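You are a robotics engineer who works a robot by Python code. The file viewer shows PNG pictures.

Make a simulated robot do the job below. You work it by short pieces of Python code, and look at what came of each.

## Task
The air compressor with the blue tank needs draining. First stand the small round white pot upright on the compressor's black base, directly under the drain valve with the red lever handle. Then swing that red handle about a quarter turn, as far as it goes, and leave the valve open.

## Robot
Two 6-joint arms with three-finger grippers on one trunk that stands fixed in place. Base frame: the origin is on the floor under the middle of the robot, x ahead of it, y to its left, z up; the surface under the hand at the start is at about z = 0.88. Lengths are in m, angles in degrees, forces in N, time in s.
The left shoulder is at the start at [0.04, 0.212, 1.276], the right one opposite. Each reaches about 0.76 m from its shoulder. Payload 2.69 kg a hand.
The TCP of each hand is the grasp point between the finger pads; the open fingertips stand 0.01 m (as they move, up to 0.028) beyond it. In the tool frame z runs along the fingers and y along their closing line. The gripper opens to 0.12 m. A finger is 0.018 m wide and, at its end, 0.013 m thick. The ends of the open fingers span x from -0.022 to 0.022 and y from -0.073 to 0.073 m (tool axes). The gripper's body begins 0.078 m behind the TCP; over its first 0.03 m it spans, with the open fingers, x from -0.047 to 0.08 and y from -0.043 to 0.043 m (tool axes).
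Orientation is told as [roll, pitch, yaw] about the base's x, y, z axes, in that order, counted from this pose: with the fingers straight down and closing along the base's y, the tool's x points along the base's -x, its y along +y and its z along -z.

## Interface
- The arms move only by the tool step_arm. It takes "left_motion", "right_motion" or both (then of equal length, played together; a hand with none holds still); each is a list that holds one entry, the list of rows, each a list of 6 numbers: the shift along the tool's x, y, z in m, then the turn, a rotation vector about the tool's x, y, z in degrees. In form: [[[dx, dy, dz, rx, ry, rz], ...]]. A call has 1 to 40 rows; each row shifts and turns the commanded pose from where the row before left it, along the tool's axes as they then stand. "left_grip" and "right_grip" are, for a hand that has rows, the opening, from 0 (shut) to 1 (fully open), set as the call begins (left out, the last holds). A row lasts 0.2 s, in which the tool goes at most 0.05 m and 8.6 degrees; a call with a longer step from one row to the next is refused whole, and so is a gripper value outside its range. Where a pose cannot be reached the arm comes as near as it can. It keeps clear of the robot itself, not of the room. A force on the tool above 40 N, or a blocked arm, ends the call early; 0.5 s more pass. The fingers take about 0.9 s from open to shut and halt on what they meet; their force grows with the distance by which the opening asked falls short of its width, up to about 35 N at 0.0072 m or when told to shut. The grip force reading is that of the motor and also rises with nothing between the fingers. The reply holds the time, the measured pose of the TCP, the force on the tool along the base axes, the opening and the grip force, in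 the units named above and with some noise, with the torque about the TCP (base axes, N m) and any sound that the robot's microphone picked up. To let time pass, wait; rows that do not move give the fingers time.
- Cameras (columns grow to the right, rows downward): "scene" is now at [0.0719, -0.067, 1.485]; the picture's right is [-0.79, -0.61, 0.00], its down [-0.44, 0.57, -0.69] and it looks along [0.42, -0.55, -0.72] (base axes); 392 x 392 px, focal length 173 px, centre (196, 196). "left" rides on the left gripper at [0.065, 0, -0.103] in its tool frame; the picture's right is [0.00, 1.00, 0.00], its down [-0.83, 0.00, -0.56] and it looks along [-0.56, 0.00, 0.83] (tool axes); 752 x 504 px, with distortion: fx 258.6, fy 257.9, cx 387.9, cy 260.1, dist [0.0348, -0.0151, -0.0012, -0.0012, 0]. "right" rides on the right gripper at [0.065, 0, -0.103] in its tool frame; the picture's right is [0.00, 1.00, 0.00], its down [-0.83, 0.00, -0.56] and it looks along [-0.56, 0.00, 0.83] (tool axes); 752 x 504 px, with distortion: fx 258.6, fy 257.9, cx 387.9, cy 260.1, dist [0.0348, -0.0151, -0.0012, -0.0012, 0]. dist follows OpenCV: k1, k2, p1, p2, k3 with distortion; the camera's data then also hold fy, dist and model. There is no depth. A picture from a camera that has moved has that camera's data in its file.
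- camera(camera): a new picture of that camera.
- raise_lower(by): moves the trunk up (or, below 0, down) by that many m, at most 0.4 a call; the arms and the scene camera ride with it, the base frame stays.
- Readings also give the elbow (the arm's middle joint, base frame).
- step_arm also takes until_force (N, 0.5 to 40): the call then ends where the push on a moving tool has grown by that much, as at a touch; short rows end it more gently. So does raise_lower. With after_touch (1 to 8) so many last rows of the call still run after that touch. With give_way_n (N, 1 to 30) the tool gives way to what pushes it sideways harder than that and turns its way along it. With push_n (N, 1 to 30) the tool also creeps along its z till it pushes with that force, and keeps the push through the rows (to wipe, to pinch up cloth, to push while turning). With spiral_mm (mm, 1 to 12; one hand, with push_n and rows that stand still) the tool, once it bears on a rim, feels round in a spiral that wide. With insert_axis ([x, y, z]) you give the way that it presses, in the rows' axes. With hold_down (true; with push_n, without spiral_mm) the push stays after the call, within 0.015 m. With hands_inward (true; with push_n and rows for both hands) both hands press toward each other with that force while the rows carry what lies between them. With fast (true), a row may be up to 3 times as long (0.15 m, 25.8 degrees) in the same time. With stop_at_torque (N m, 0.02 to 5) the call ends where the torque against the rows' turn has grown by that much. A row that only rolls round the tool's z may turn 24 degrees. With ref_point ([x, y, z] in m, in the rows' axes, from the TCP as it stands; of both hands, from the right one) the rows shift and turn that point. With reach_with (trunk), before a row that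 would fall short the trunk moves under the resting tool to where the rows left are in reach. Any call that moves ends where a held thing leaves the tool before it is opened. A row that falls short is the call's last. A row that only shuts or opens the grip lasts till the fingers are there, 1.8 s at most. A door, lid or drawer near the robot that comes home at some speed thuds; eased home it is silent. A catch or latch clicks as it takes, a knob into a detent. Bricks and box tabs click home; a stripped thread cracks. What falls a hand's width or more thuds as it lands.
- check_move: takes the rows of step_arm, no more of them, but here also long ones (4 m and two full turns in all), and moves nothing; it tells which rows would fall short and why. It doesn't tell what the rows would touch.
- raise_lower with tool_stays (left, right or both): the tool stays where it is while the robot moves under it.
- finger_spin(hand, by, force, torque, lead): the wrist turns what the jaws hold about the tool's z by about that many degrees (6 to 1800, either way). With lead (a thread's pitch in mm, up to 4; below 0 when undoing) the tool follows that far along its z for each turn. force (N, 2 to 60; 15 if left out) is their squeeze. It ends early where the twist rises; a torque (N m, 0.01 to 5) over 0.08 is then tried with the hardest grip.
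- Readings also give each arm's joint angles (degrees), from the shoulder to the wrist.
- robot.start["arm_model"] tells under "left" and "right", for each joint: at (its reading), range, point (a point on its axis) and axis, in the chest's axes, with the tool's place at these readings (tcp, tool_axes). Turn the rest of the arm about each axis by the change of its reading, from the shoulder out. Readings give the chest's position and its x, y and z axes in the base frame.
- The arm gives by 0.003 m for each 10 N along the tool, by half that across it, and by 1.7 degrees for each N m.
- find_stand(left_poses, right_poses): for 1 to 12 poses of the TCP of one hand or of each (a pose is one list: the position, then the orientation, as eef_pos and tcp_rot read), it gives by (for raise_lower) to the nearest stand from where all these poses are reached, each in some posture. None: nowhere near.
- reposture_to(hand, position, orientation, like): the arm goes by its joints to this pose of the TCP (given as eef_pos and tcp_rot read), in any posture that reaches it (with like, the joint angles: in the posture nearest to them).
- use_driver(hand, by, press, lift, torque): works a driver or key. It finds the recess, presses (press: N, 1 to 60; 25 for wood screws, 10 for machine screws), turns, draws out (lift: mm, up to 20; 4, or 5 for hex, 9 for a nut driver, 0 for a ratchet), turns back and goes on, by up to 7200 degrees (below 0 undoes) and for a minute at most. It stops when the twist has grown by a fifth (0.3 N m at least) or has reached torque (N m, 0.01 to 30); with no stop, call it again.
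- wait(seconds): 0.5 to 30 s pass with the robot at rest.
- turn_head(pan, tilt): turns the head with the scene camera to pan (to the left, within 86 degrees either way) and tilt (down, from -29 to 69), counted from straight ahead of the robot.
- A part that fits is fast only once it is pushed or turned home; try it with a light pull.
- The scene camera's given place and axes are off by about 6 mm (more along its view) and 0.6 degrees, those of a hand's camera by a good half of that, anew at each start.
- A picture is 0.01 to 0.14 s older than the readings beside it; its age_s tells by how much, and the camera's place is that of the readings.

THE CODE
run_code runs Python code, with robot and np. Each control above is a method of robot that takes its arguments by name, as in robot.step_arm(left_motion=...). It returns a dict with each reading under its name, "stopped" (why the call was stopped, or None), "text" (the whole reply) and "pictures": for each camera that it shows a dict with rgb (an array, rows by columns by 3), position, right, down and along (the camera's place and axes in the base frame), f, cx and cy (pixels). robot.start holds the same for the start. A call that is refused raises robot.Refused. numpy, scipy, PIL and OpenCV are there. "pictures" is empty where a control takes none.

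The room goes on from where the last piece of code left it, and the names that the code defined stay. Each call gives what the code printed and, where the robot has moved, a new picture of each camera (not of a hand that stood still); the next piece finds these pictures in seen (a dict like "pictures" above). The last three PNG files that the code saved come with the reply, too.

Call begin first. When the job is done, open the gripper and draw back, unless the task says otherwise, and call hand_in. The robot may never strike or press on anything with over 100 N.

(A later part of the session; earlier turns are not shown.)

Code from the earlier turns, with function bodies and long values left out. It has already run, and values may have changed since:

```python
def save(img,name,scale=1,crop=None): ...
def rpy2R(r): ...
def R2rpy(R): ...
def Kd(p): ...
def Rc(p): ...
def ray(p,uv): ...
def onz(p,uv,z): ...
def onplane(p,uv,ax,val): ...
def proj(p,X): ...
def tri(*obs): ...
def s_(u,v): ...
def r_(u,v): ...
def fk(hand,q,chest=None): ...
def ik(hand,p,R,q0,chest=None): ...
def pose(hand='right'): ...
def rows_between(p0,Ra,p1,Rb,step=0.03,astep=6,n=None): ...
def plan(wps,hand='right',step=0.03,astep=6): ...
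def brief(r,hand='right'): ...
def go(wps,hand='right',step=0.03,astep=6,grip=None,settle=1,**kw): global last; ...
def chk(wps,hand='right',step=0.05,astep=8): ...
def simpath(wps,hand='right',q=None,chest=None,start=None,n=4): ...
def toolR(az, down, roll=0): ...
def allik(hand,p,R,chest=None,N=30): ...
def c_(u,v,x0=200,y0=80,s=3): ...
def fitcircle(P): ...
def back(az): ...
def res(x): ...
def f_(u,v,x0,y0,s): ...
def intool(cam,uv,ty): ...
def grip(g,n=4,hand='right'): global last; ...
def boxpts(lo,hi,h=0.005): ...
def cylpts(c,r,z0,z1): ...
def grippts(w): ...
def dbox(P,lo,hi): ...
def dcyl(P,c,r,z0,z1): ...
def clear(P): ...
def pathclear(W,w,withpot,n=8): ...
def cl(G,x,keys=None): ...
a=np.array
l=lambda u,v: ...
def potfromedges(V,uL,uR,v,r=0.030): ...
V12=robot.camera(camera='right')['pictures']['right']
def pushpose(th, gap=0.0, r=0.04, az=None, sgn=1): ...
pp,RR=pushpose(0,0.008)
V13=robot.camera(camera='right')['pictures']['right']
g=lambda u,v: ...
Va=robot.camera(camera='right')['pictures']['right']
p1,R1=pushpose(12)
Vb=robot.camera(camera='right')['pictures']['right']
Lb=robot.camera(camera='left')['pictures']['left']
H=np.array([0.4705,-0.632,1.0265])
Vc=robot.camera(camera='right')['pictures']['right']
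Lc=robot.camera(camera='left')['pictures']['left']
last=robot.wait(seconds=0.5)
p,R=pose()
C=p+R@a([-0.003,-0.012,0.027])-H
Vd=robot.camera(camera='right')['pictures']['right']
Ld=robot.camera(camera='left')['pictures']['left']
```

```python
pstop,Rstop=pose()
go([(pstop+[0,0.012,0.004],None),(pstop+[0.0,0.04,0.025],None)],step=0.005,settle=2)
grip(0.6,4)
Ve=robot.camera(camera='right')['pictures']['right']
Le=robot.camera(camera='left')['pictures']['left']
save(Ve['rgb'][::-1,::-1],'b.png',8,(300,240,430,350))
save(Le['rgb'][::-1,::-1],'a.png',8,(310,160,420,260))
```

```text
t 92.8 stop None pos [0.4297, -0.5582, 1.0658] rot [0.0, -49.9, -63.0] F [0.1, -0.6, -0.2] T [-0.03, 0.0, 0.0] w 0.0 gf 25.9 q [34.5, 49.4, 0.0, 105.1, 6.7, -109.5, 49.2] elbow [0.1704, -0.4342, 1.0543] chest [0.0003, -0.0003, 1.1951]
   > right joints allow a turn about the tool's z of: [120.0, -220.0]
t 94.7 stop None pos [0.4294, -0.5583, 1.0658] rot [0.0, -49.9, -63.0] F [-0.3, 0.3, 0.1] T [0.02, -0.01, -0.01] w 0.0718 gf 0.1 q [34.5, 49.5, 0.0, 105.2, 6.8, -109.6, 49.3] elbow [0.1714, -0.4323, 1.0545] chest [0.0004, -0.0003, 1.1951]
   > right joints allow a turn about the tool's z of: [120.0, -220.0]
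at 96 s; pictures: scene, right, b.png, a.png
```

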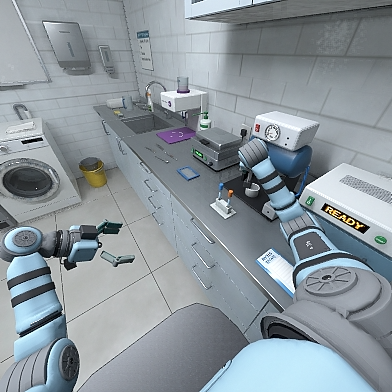

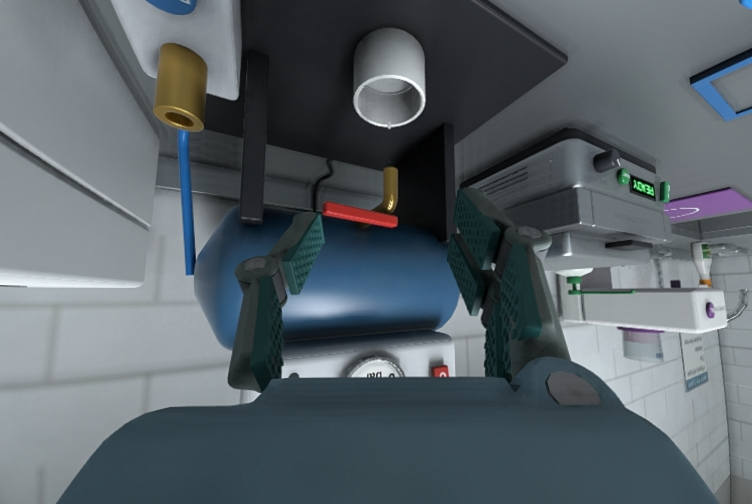

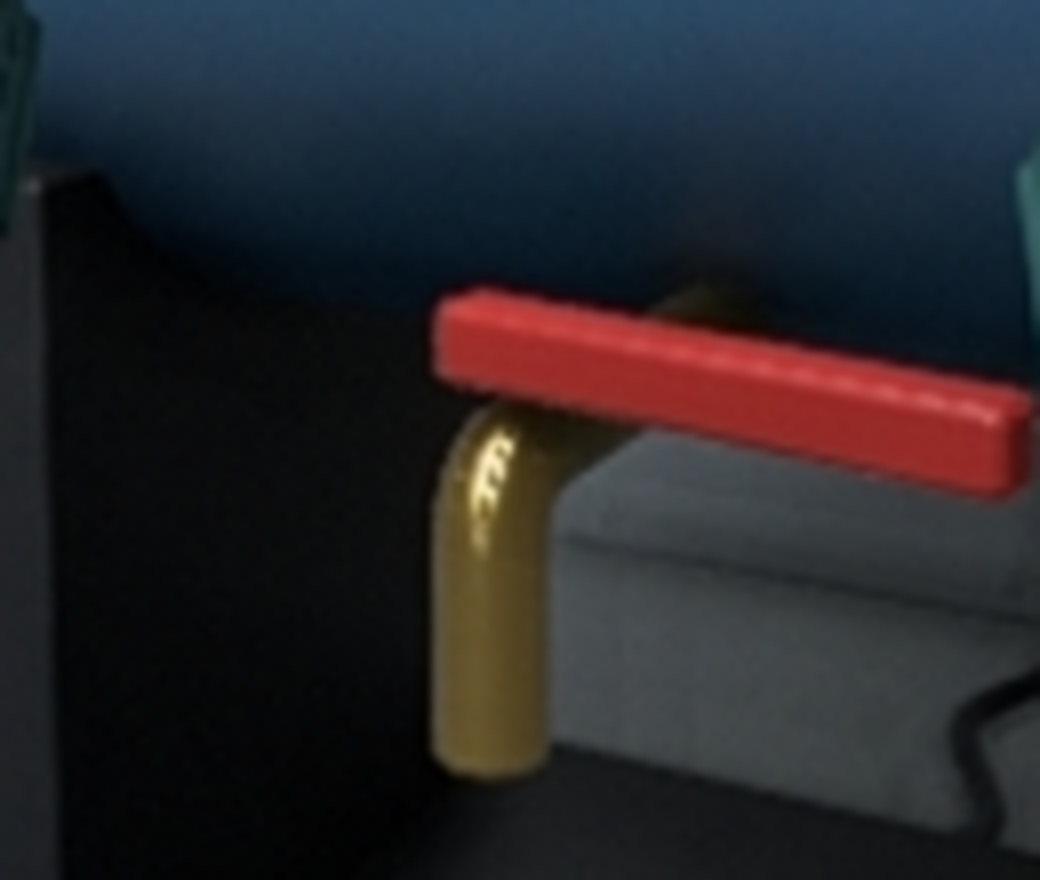

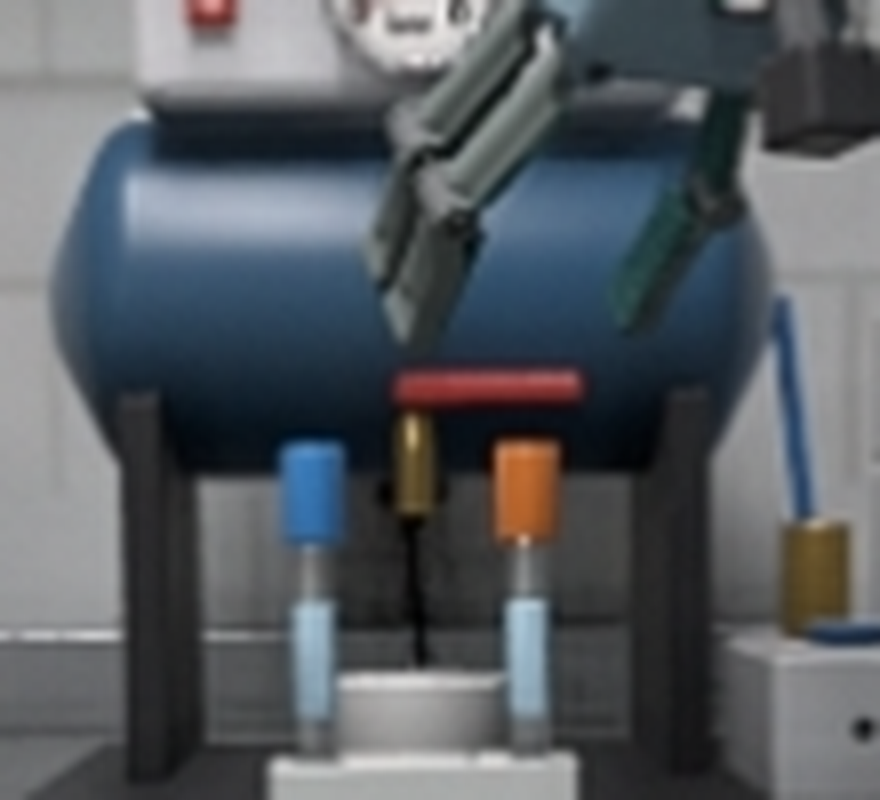

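```python
def leverang(V,box):
    im=V['rgb'].astype(float);x0,y0,x1,y1=box
    red=(im[...,0]-im[...,1])[y0:y1,x0:x1]
    m=red>0.45*red.max();xs=np.where(m.any(0))[0];out=[]
    for side,z in ((0,1.021),(1,1.031)):
        P=[]
        for x in xs[8:-8]:
            col=red[:,x];th=0.5*np.median(col[m[:,x]]);ys=np.where(col>th)[0]
            if side==0: i=ys[0];y=i-(col[i]-th)/(col[i]-col[i-1])
            else: i=ys[-1];y=i+(col[i]-th)/(col[i]-col[i+1])
            P.append(onz(V,(x0+x,y0+y),z))
        P=np.array(P);k=np.polyfit(P[:,0],P[:,1],1);out.append((round(90+np.degrees(np.arctan(k[0])),1),round(np.polyval(k,0.43),4)))
    return out
print(leverang(Ve,(315,195,405,235)))
e=lambda u,v:f_(u,v,300,240,8)
print(onz(Ve,e(460,302),1.031),onz(Ve,e(1010,405),1.031))
print('start dir',onz(V13,g(627,466),1.031),onz(V13,g(660,537),1.031))
print('base front edge',onz(Ve,(470,0),0.886),onz(Ve,(567,58),0.886))
```

```text
[(np.float64(80.5), np.float64(-0.6319)), (np.float64(79.7), np.float64(-0.6335))]
[ 0.4749 -0.635   1.031 ] [ 0.4158 -0.6252  1.031 ]
start dir [ 0.4699 -0.6366  1.031 ] [ 0.4704 -0.5766  1.031 ]
base front edge [ 0.4977 -0.5677  0.886 ] [ 0.6046 -0.5634  0.886 ]
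at 96 s; pictures: none, as the robot has not moved
```

```python
grip(0.0,5)
n80=a([-np.cos(np.radians(82)),-np.sin(np.radians(82)),0])
ps=pstop+a([-0.002,0,-0.002])
go([(ps-n80*0.02+[0,0,0.004],Rstop),(ps-n80*0.006,Rstop)],step=0.004,settle=2,until_force=5)
for k in range(1):
    go([(ps+n80*0.012,Rstop)],step=0.001,settle=0,until_force=9)
    last=robot.wait(seconds=0.6);brief(last)
print('advance beyond first stop',(pose()[0]-pstop)@n80, pose()[0]-pstop)
Vf=robot.camera(camera='right')['pictures']['right']
save(Vf['rgb'][::-1,::-1],'b.png',4,(250,200,490,480))
```

```text
t 101.6 stop None pos [0.4294, -0.5586, 1.0661] rot [0.0, -49.9, -63.0] F [0.3, -0.1, -0.1] T [0.0, 0.01, -0.01] w 0.0001 gf 25.7 q [34.5, 49.6, 0.0, 105.2, 6.9, -109.6, 49.3] elbow [0.1703, -0.4333, 1.0515] chest [0.0004, -0.0003, 1.1951]
   > right joints allow a turn about the tool's z of: [120.0, -220.0]
t 104.9 stop None pos [0.4293, -0.5905, 1.0382] rot [0.2, -50.1, -62.8] F [0.0, -0.3, 0.8] T [0.02, 0.0, -0.02] w 0.0001 gf 26.1 q [27.5, 55.5, 0.0, 100.6, 12.7, -99.1, 54.4] elbow [0.1386, -0.4538, 1.0576] chest [0.0003, -0.0003, 1.1951]
   > right joints allow a turn about the tool's z of: [110.0, -220.0]
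t 108.7 stop stopped in row 15 (right hand): the force on the tool changed by as much as was asked; the commanded pose now lies on the row's line, as far along as the tool got pos [0.4277, -0.5953, 1.039] rot [0.2, -50.0, -62.6] F [1.5, 3.4, 0.3] T [0.03, -0.04, 0.03] w 0.0001 gf 26.0 q [27.4, 56.6, 0.0, 99.5, 14.0, -98.0, 54.4] elbow [0.1393, -0.4548, 1.0635] chest [0.001, 0.0019, 1.1945]
   > right joints allow a turn about the tool's z of: [110.0, -220.0]
   > stopped in row 15 (right hand): the force on the tool changed by as much as was asked; the commanded pose now lies on the row's line, as far along as the tool got
t 109.2 stop None pos [0.4276, -0.5952, 1.0388] rot [-0.4, -50.2, -62.5] F [1.3, 3.9, -2.0] T [0.0, -0.02, 0.04] w 0.0001 gf 25.9 q [27.7, 55.9, 0.0, 99.5, 12.9, -98.6, 53.9] elbow [0.1391, -0.4563, 1.0653] chest [0.001, 0.0017, 1.1945]
advance beyond first stop 0.00010812720836374674 [-0.0022  0.0002 -0.0022]
at 109 s; pictures: scene, right, b.png
```

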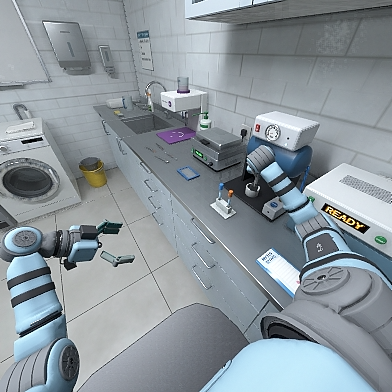

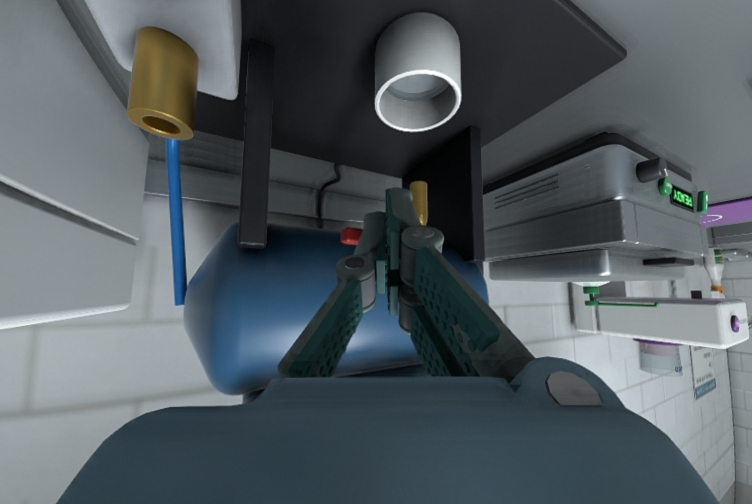

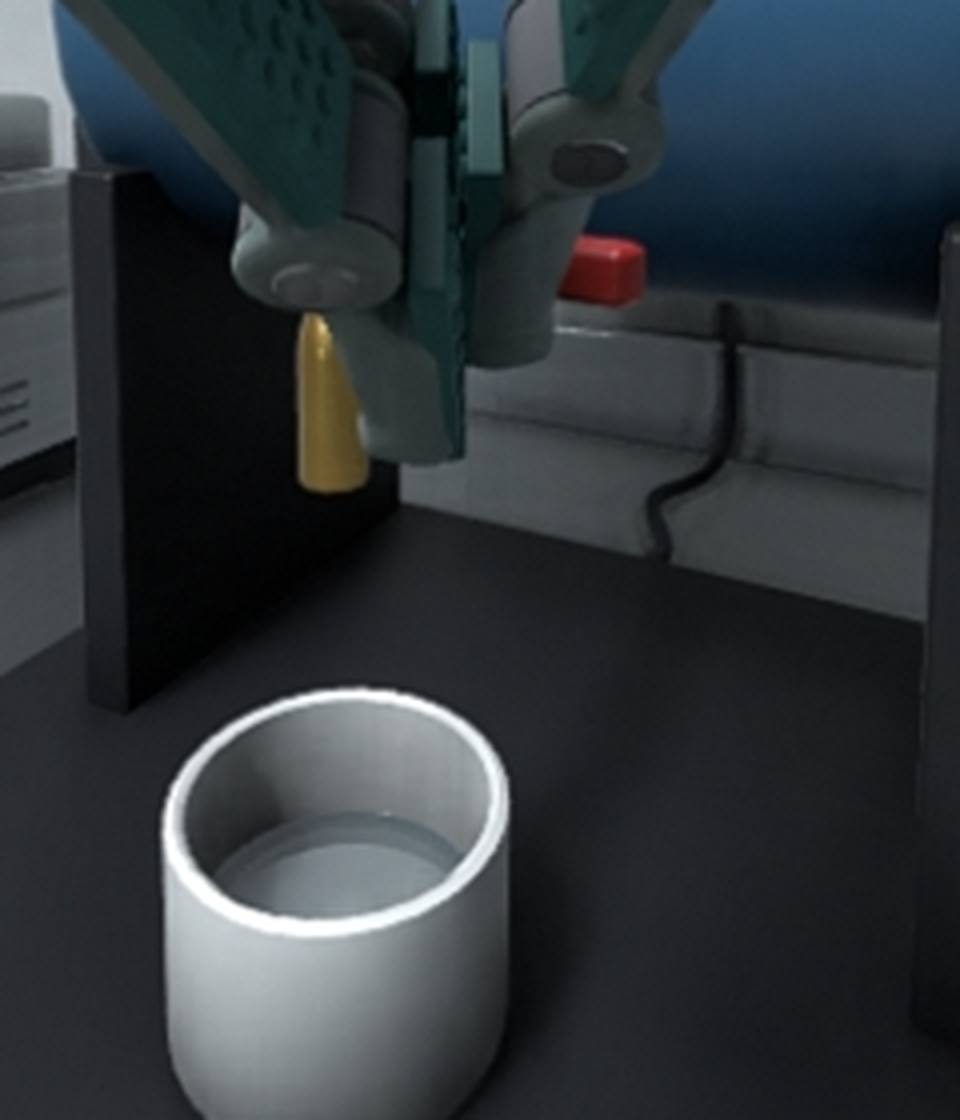

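```python
p,R=pose()
go([(p+[0.001,0.012,0.003],None),(a([0.4294,-0.5583,1.0658]),None)],step=0.005,settle=2)
grip(0.6,4)
Vg=robot.camera(camera='right')['pictures']['right']
print(leverang(Vg,(315,195,405,235)))
save(Vg['rgb'][::-1,::-1],'b.png',4,(250,230,490,500))
W=[(a([0.44,-0.50,1.07]),toolR(-50,33)),(a([0.50,-0.40,1.09]),toolR(-38,33)),(a([0.52,-0.30,1.10]),toolR(-25,33))]
print(pathclear([pose()]+W,0.072,False));simpath(W,n=2);chk(W)
```

```text
t 111.7 stop None pos [0.4303, -0.5611, 1.0637] rot [-0.6, -50.3, -62.6] F [0.8, -0.2, 1.1] T [-0.01, 0.0, 0.04] w 0.0001 gf 25.5 q [33.8, 50.1, 0.0, 105.2, 7.0, -108.9, 49.5] elbow [0.167, -0.4359, 1.0507] chest [0.0012, -0.0001, 1.1939]
   > right joints allow a turn about the tool's z of: [120.0, -220.0]
t 113.3 stop None pos [0.4299, -0.5612, 1.0639] rot [-0.6, -50.3, -62.6] F [0.8, 0.8, 0.7] T [0.02, 0.01, 0.02] w 0.0723 gf 0.1 q [33.8, 50.2, 0.0, 105.3, 7.1, -109.0, 49.5] elbow [0.169, -0.4387, 1.0557] chest [0.0012, -0.0001, 1.1939]
   > right joints allow a turn about the tool's z of: [120.0, -220.0]
[(np.float64(80.8), np.float64(-0.6311)), (np.float64(79.8), np.float64(-0.6323))]
{'box': 0.099, 'brass': 0.082, 'orange': 0.049, 'blue': 0.037, 'stand': 0.115, 'lever': 0.02, 'spout': 0.065, 'tank': 0.058, 'head': 0.089, 'leg': 0.07}
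[ 0.435 -0.531  1.067] [  30.   50.    0.  113.    8. -108.   49.] e 0.0000 elb [ 0.16  -0.435  1.043] wr [ 0.337 -0.383  1.198]
[ 0.44 -0.5   1.07] [  27.   48.    0.  120.    7. -107.   48.] e 0.0000 elb [ 0.154 -0.431  1.033] wr [ 0.321 -0.358  1.19 ]
[ 0.47 -0.45  1.08] [  34.   34.    0.  121.   -2. -110.   34.] e 0.0000 elb [ 0.201 -0.376  1.009] wr [ 0.337 -0.322  1.2  ]
[ 0.5  -0.4   1.09] [  40.   21.    0.  119.  -11. -109.   23.] e 0.0000 elb [ 0.237 -0.319  1.003] wr [ 0.354 -0.286  1.21 ]
[ 0.51  -0.35   1.095] [  41.   12.    0.  121.  -15. -110.   16.] e 0.0000 elb [ 0.251 -0.274  0.998] wr [ 0.352 -0.253  1.215]
[ 0.52 -0.3   1.1 ] [  43.    3.    0.  121.  -19. -109.    9.] e 0.0000 elb [ 0.26  -0.227  0.998] wr [ 0.352 -0.222  1.22 ]
every row is in reach
at 113 s; pictures: scene, right, b.png
```

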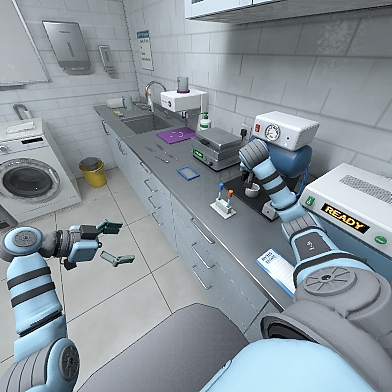

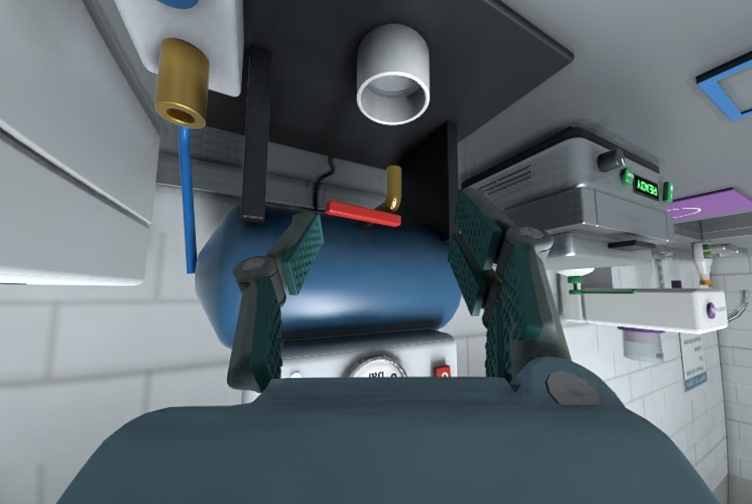

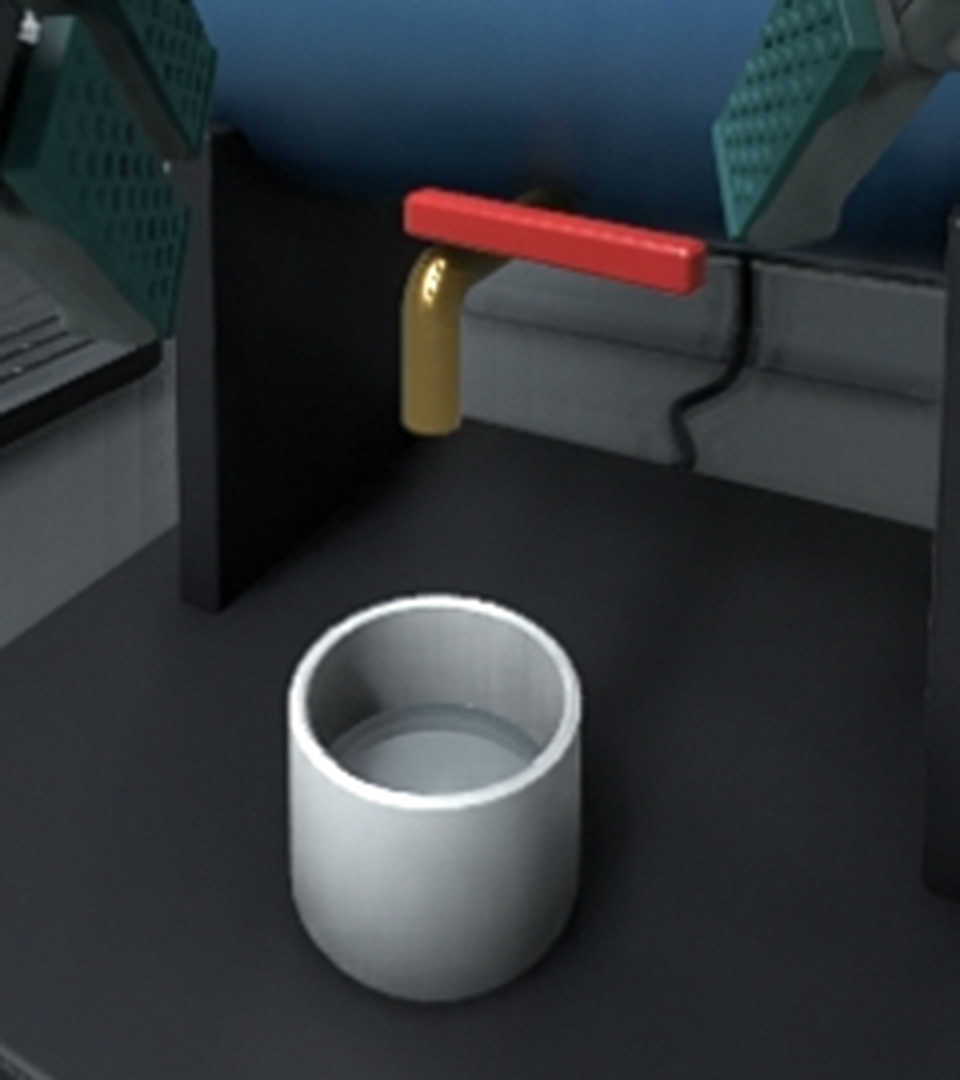

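```python
go(W,step=0.015,astep=4,settle=2)
grip(1.0,4)
last=robot.wait(seconds=3);brief(last)
last=robot.turn_head(pan=-52,tilt=42)
Lz=robot.camera(camera='left')['pictures']['left']
Vz=robot.camera(camera='right')['pictures']['right']
Sz=robot.camera(camera='scene')['pictures']['scene']
save(Lz['rgb'][::-1,::-1],'a.png',6,(290,130,470,280))
save(Vz['rgb'][::-1,::-1],'b.png',1.4)
save(Sz['rgb'],'c.png',4.5,(100,80,300,260))
```

```text
t 118.0 stop None pos [0.5168, -0.3015, 1.0999] rot [-0.1, -57.0, -25.1] F [0.1, 0.4, -1.5] T [-0.03, 0.03, 0.02] w 0.0723 gf 0.1 q [42.7, 3.0, 0.0, 121.5, -19.1, -109.1, 8.5] elbow [0.2614, -0.2268, 0.9968] chest [0.0011, -0.0002, 1.1939]
   > right joints allow a turn about the tool's z of: [160.0, -180.0]
t 119.3 stop None pos [0.5164, -0.3012, 1.0996] rot [-0.3, -57.0, -24.4] F [-0.5, 0.1, -0.7] T [-0.02, -0.01, 0.03] w 0.1201 gf 0.0 q [42.5, 3.4, 0.0, 121.8, -18.3, -109.2, 8.5] elbow [0.2584, -0.2291, 0.999] chest [0.0012, 0.0001, 1.1939]
   > right joints allow a turn about the tool's z of: [160.0, -180.0]
t 122.3 stop None pos [0.5164, -0.3012, 1.0996] rot [-0.3, -57.0, -24.4] F [0.0, 0.3, -0.8] T [-0.01, -0.03, 0.01] w 0.1201 gf 0.0 q [42.5, 3.4, 0.0, 121.8, -18.3, -109.2, 8.5] elbow [0.2584, -0.2291, 0.999] chest [0.0012, 0.0001, 1.1939]
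at 124 s; pictures: scene, right, a.png, b.png, c.png
```

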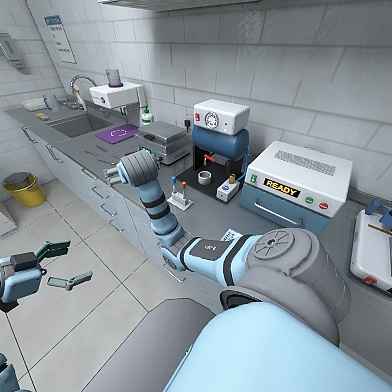

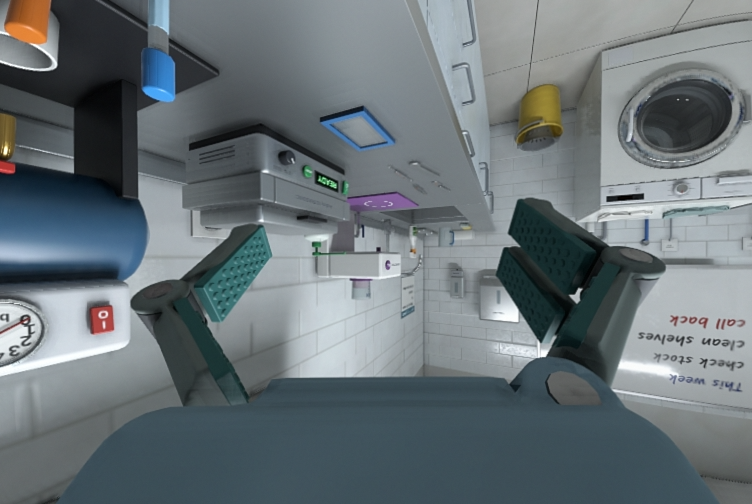

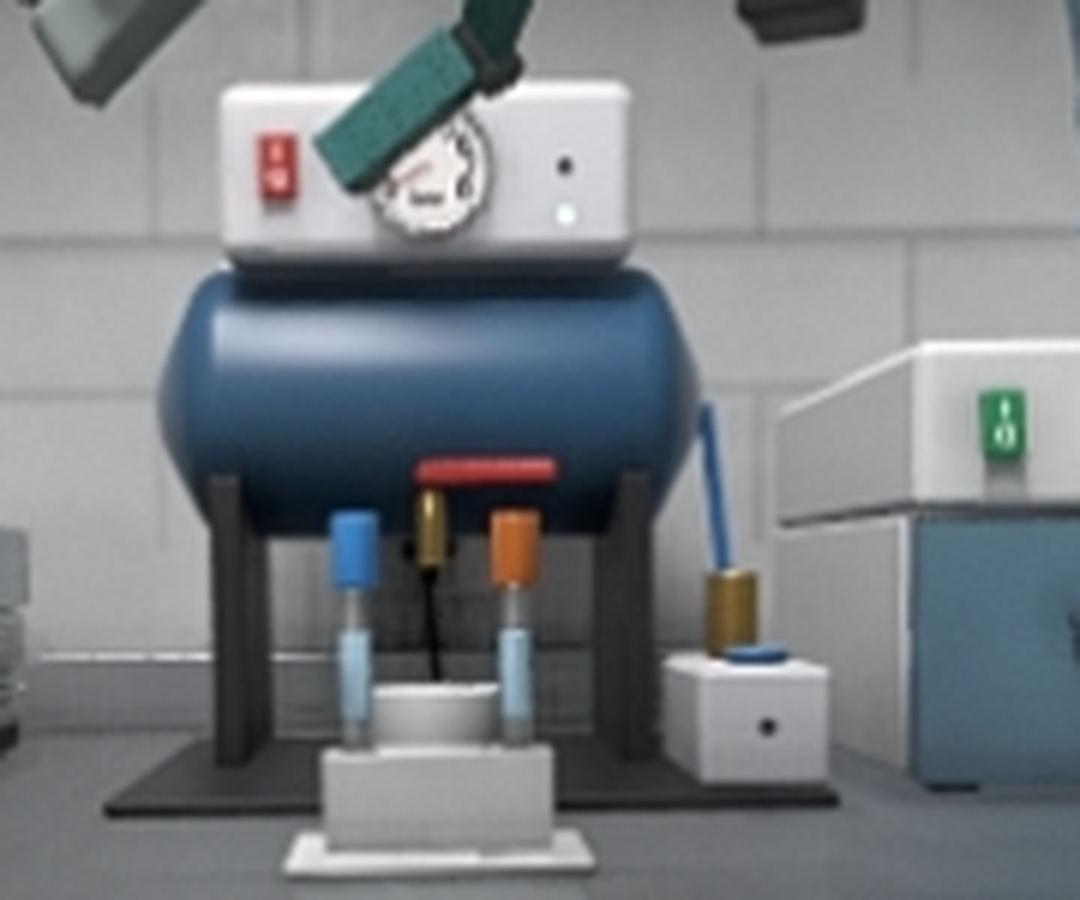

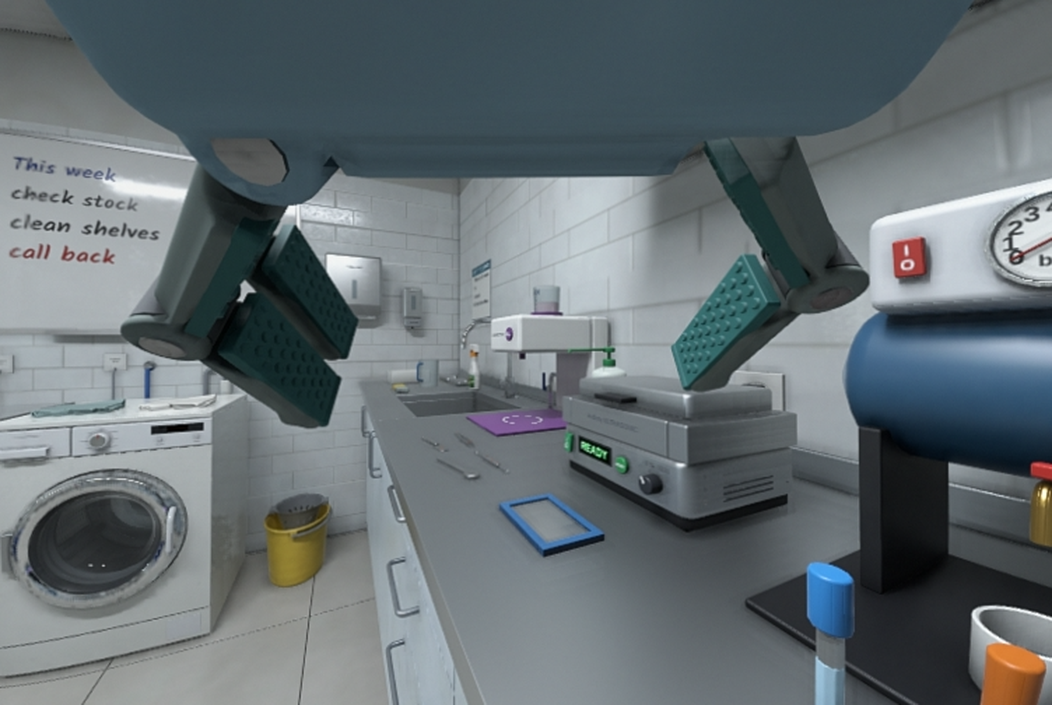

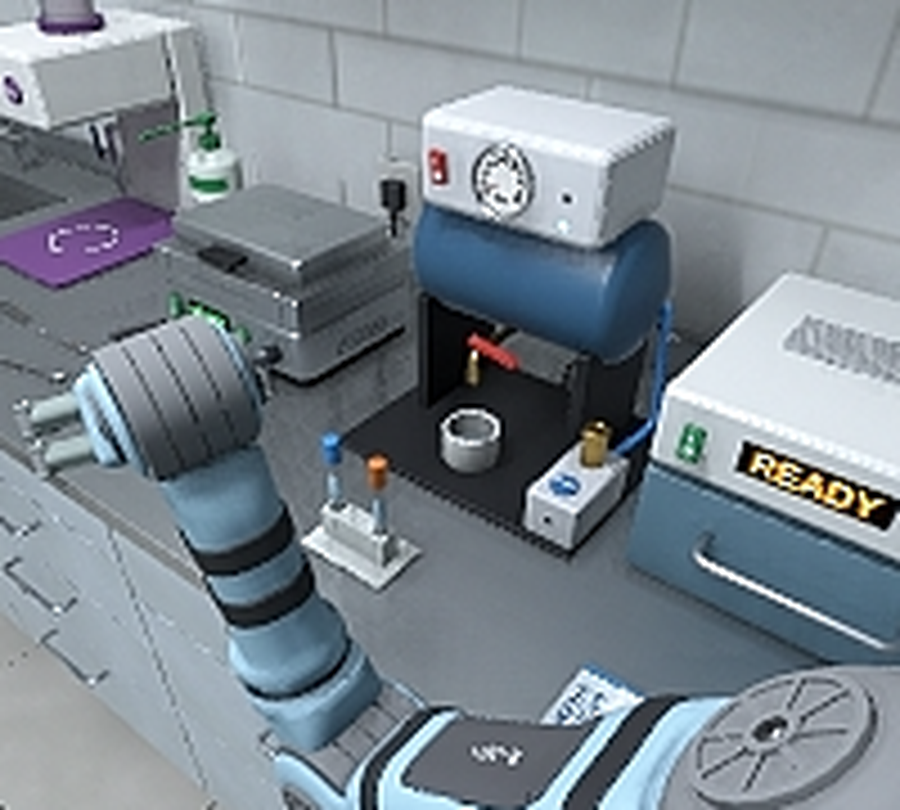

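Request:
hand_in()

```text
Handed in.
```

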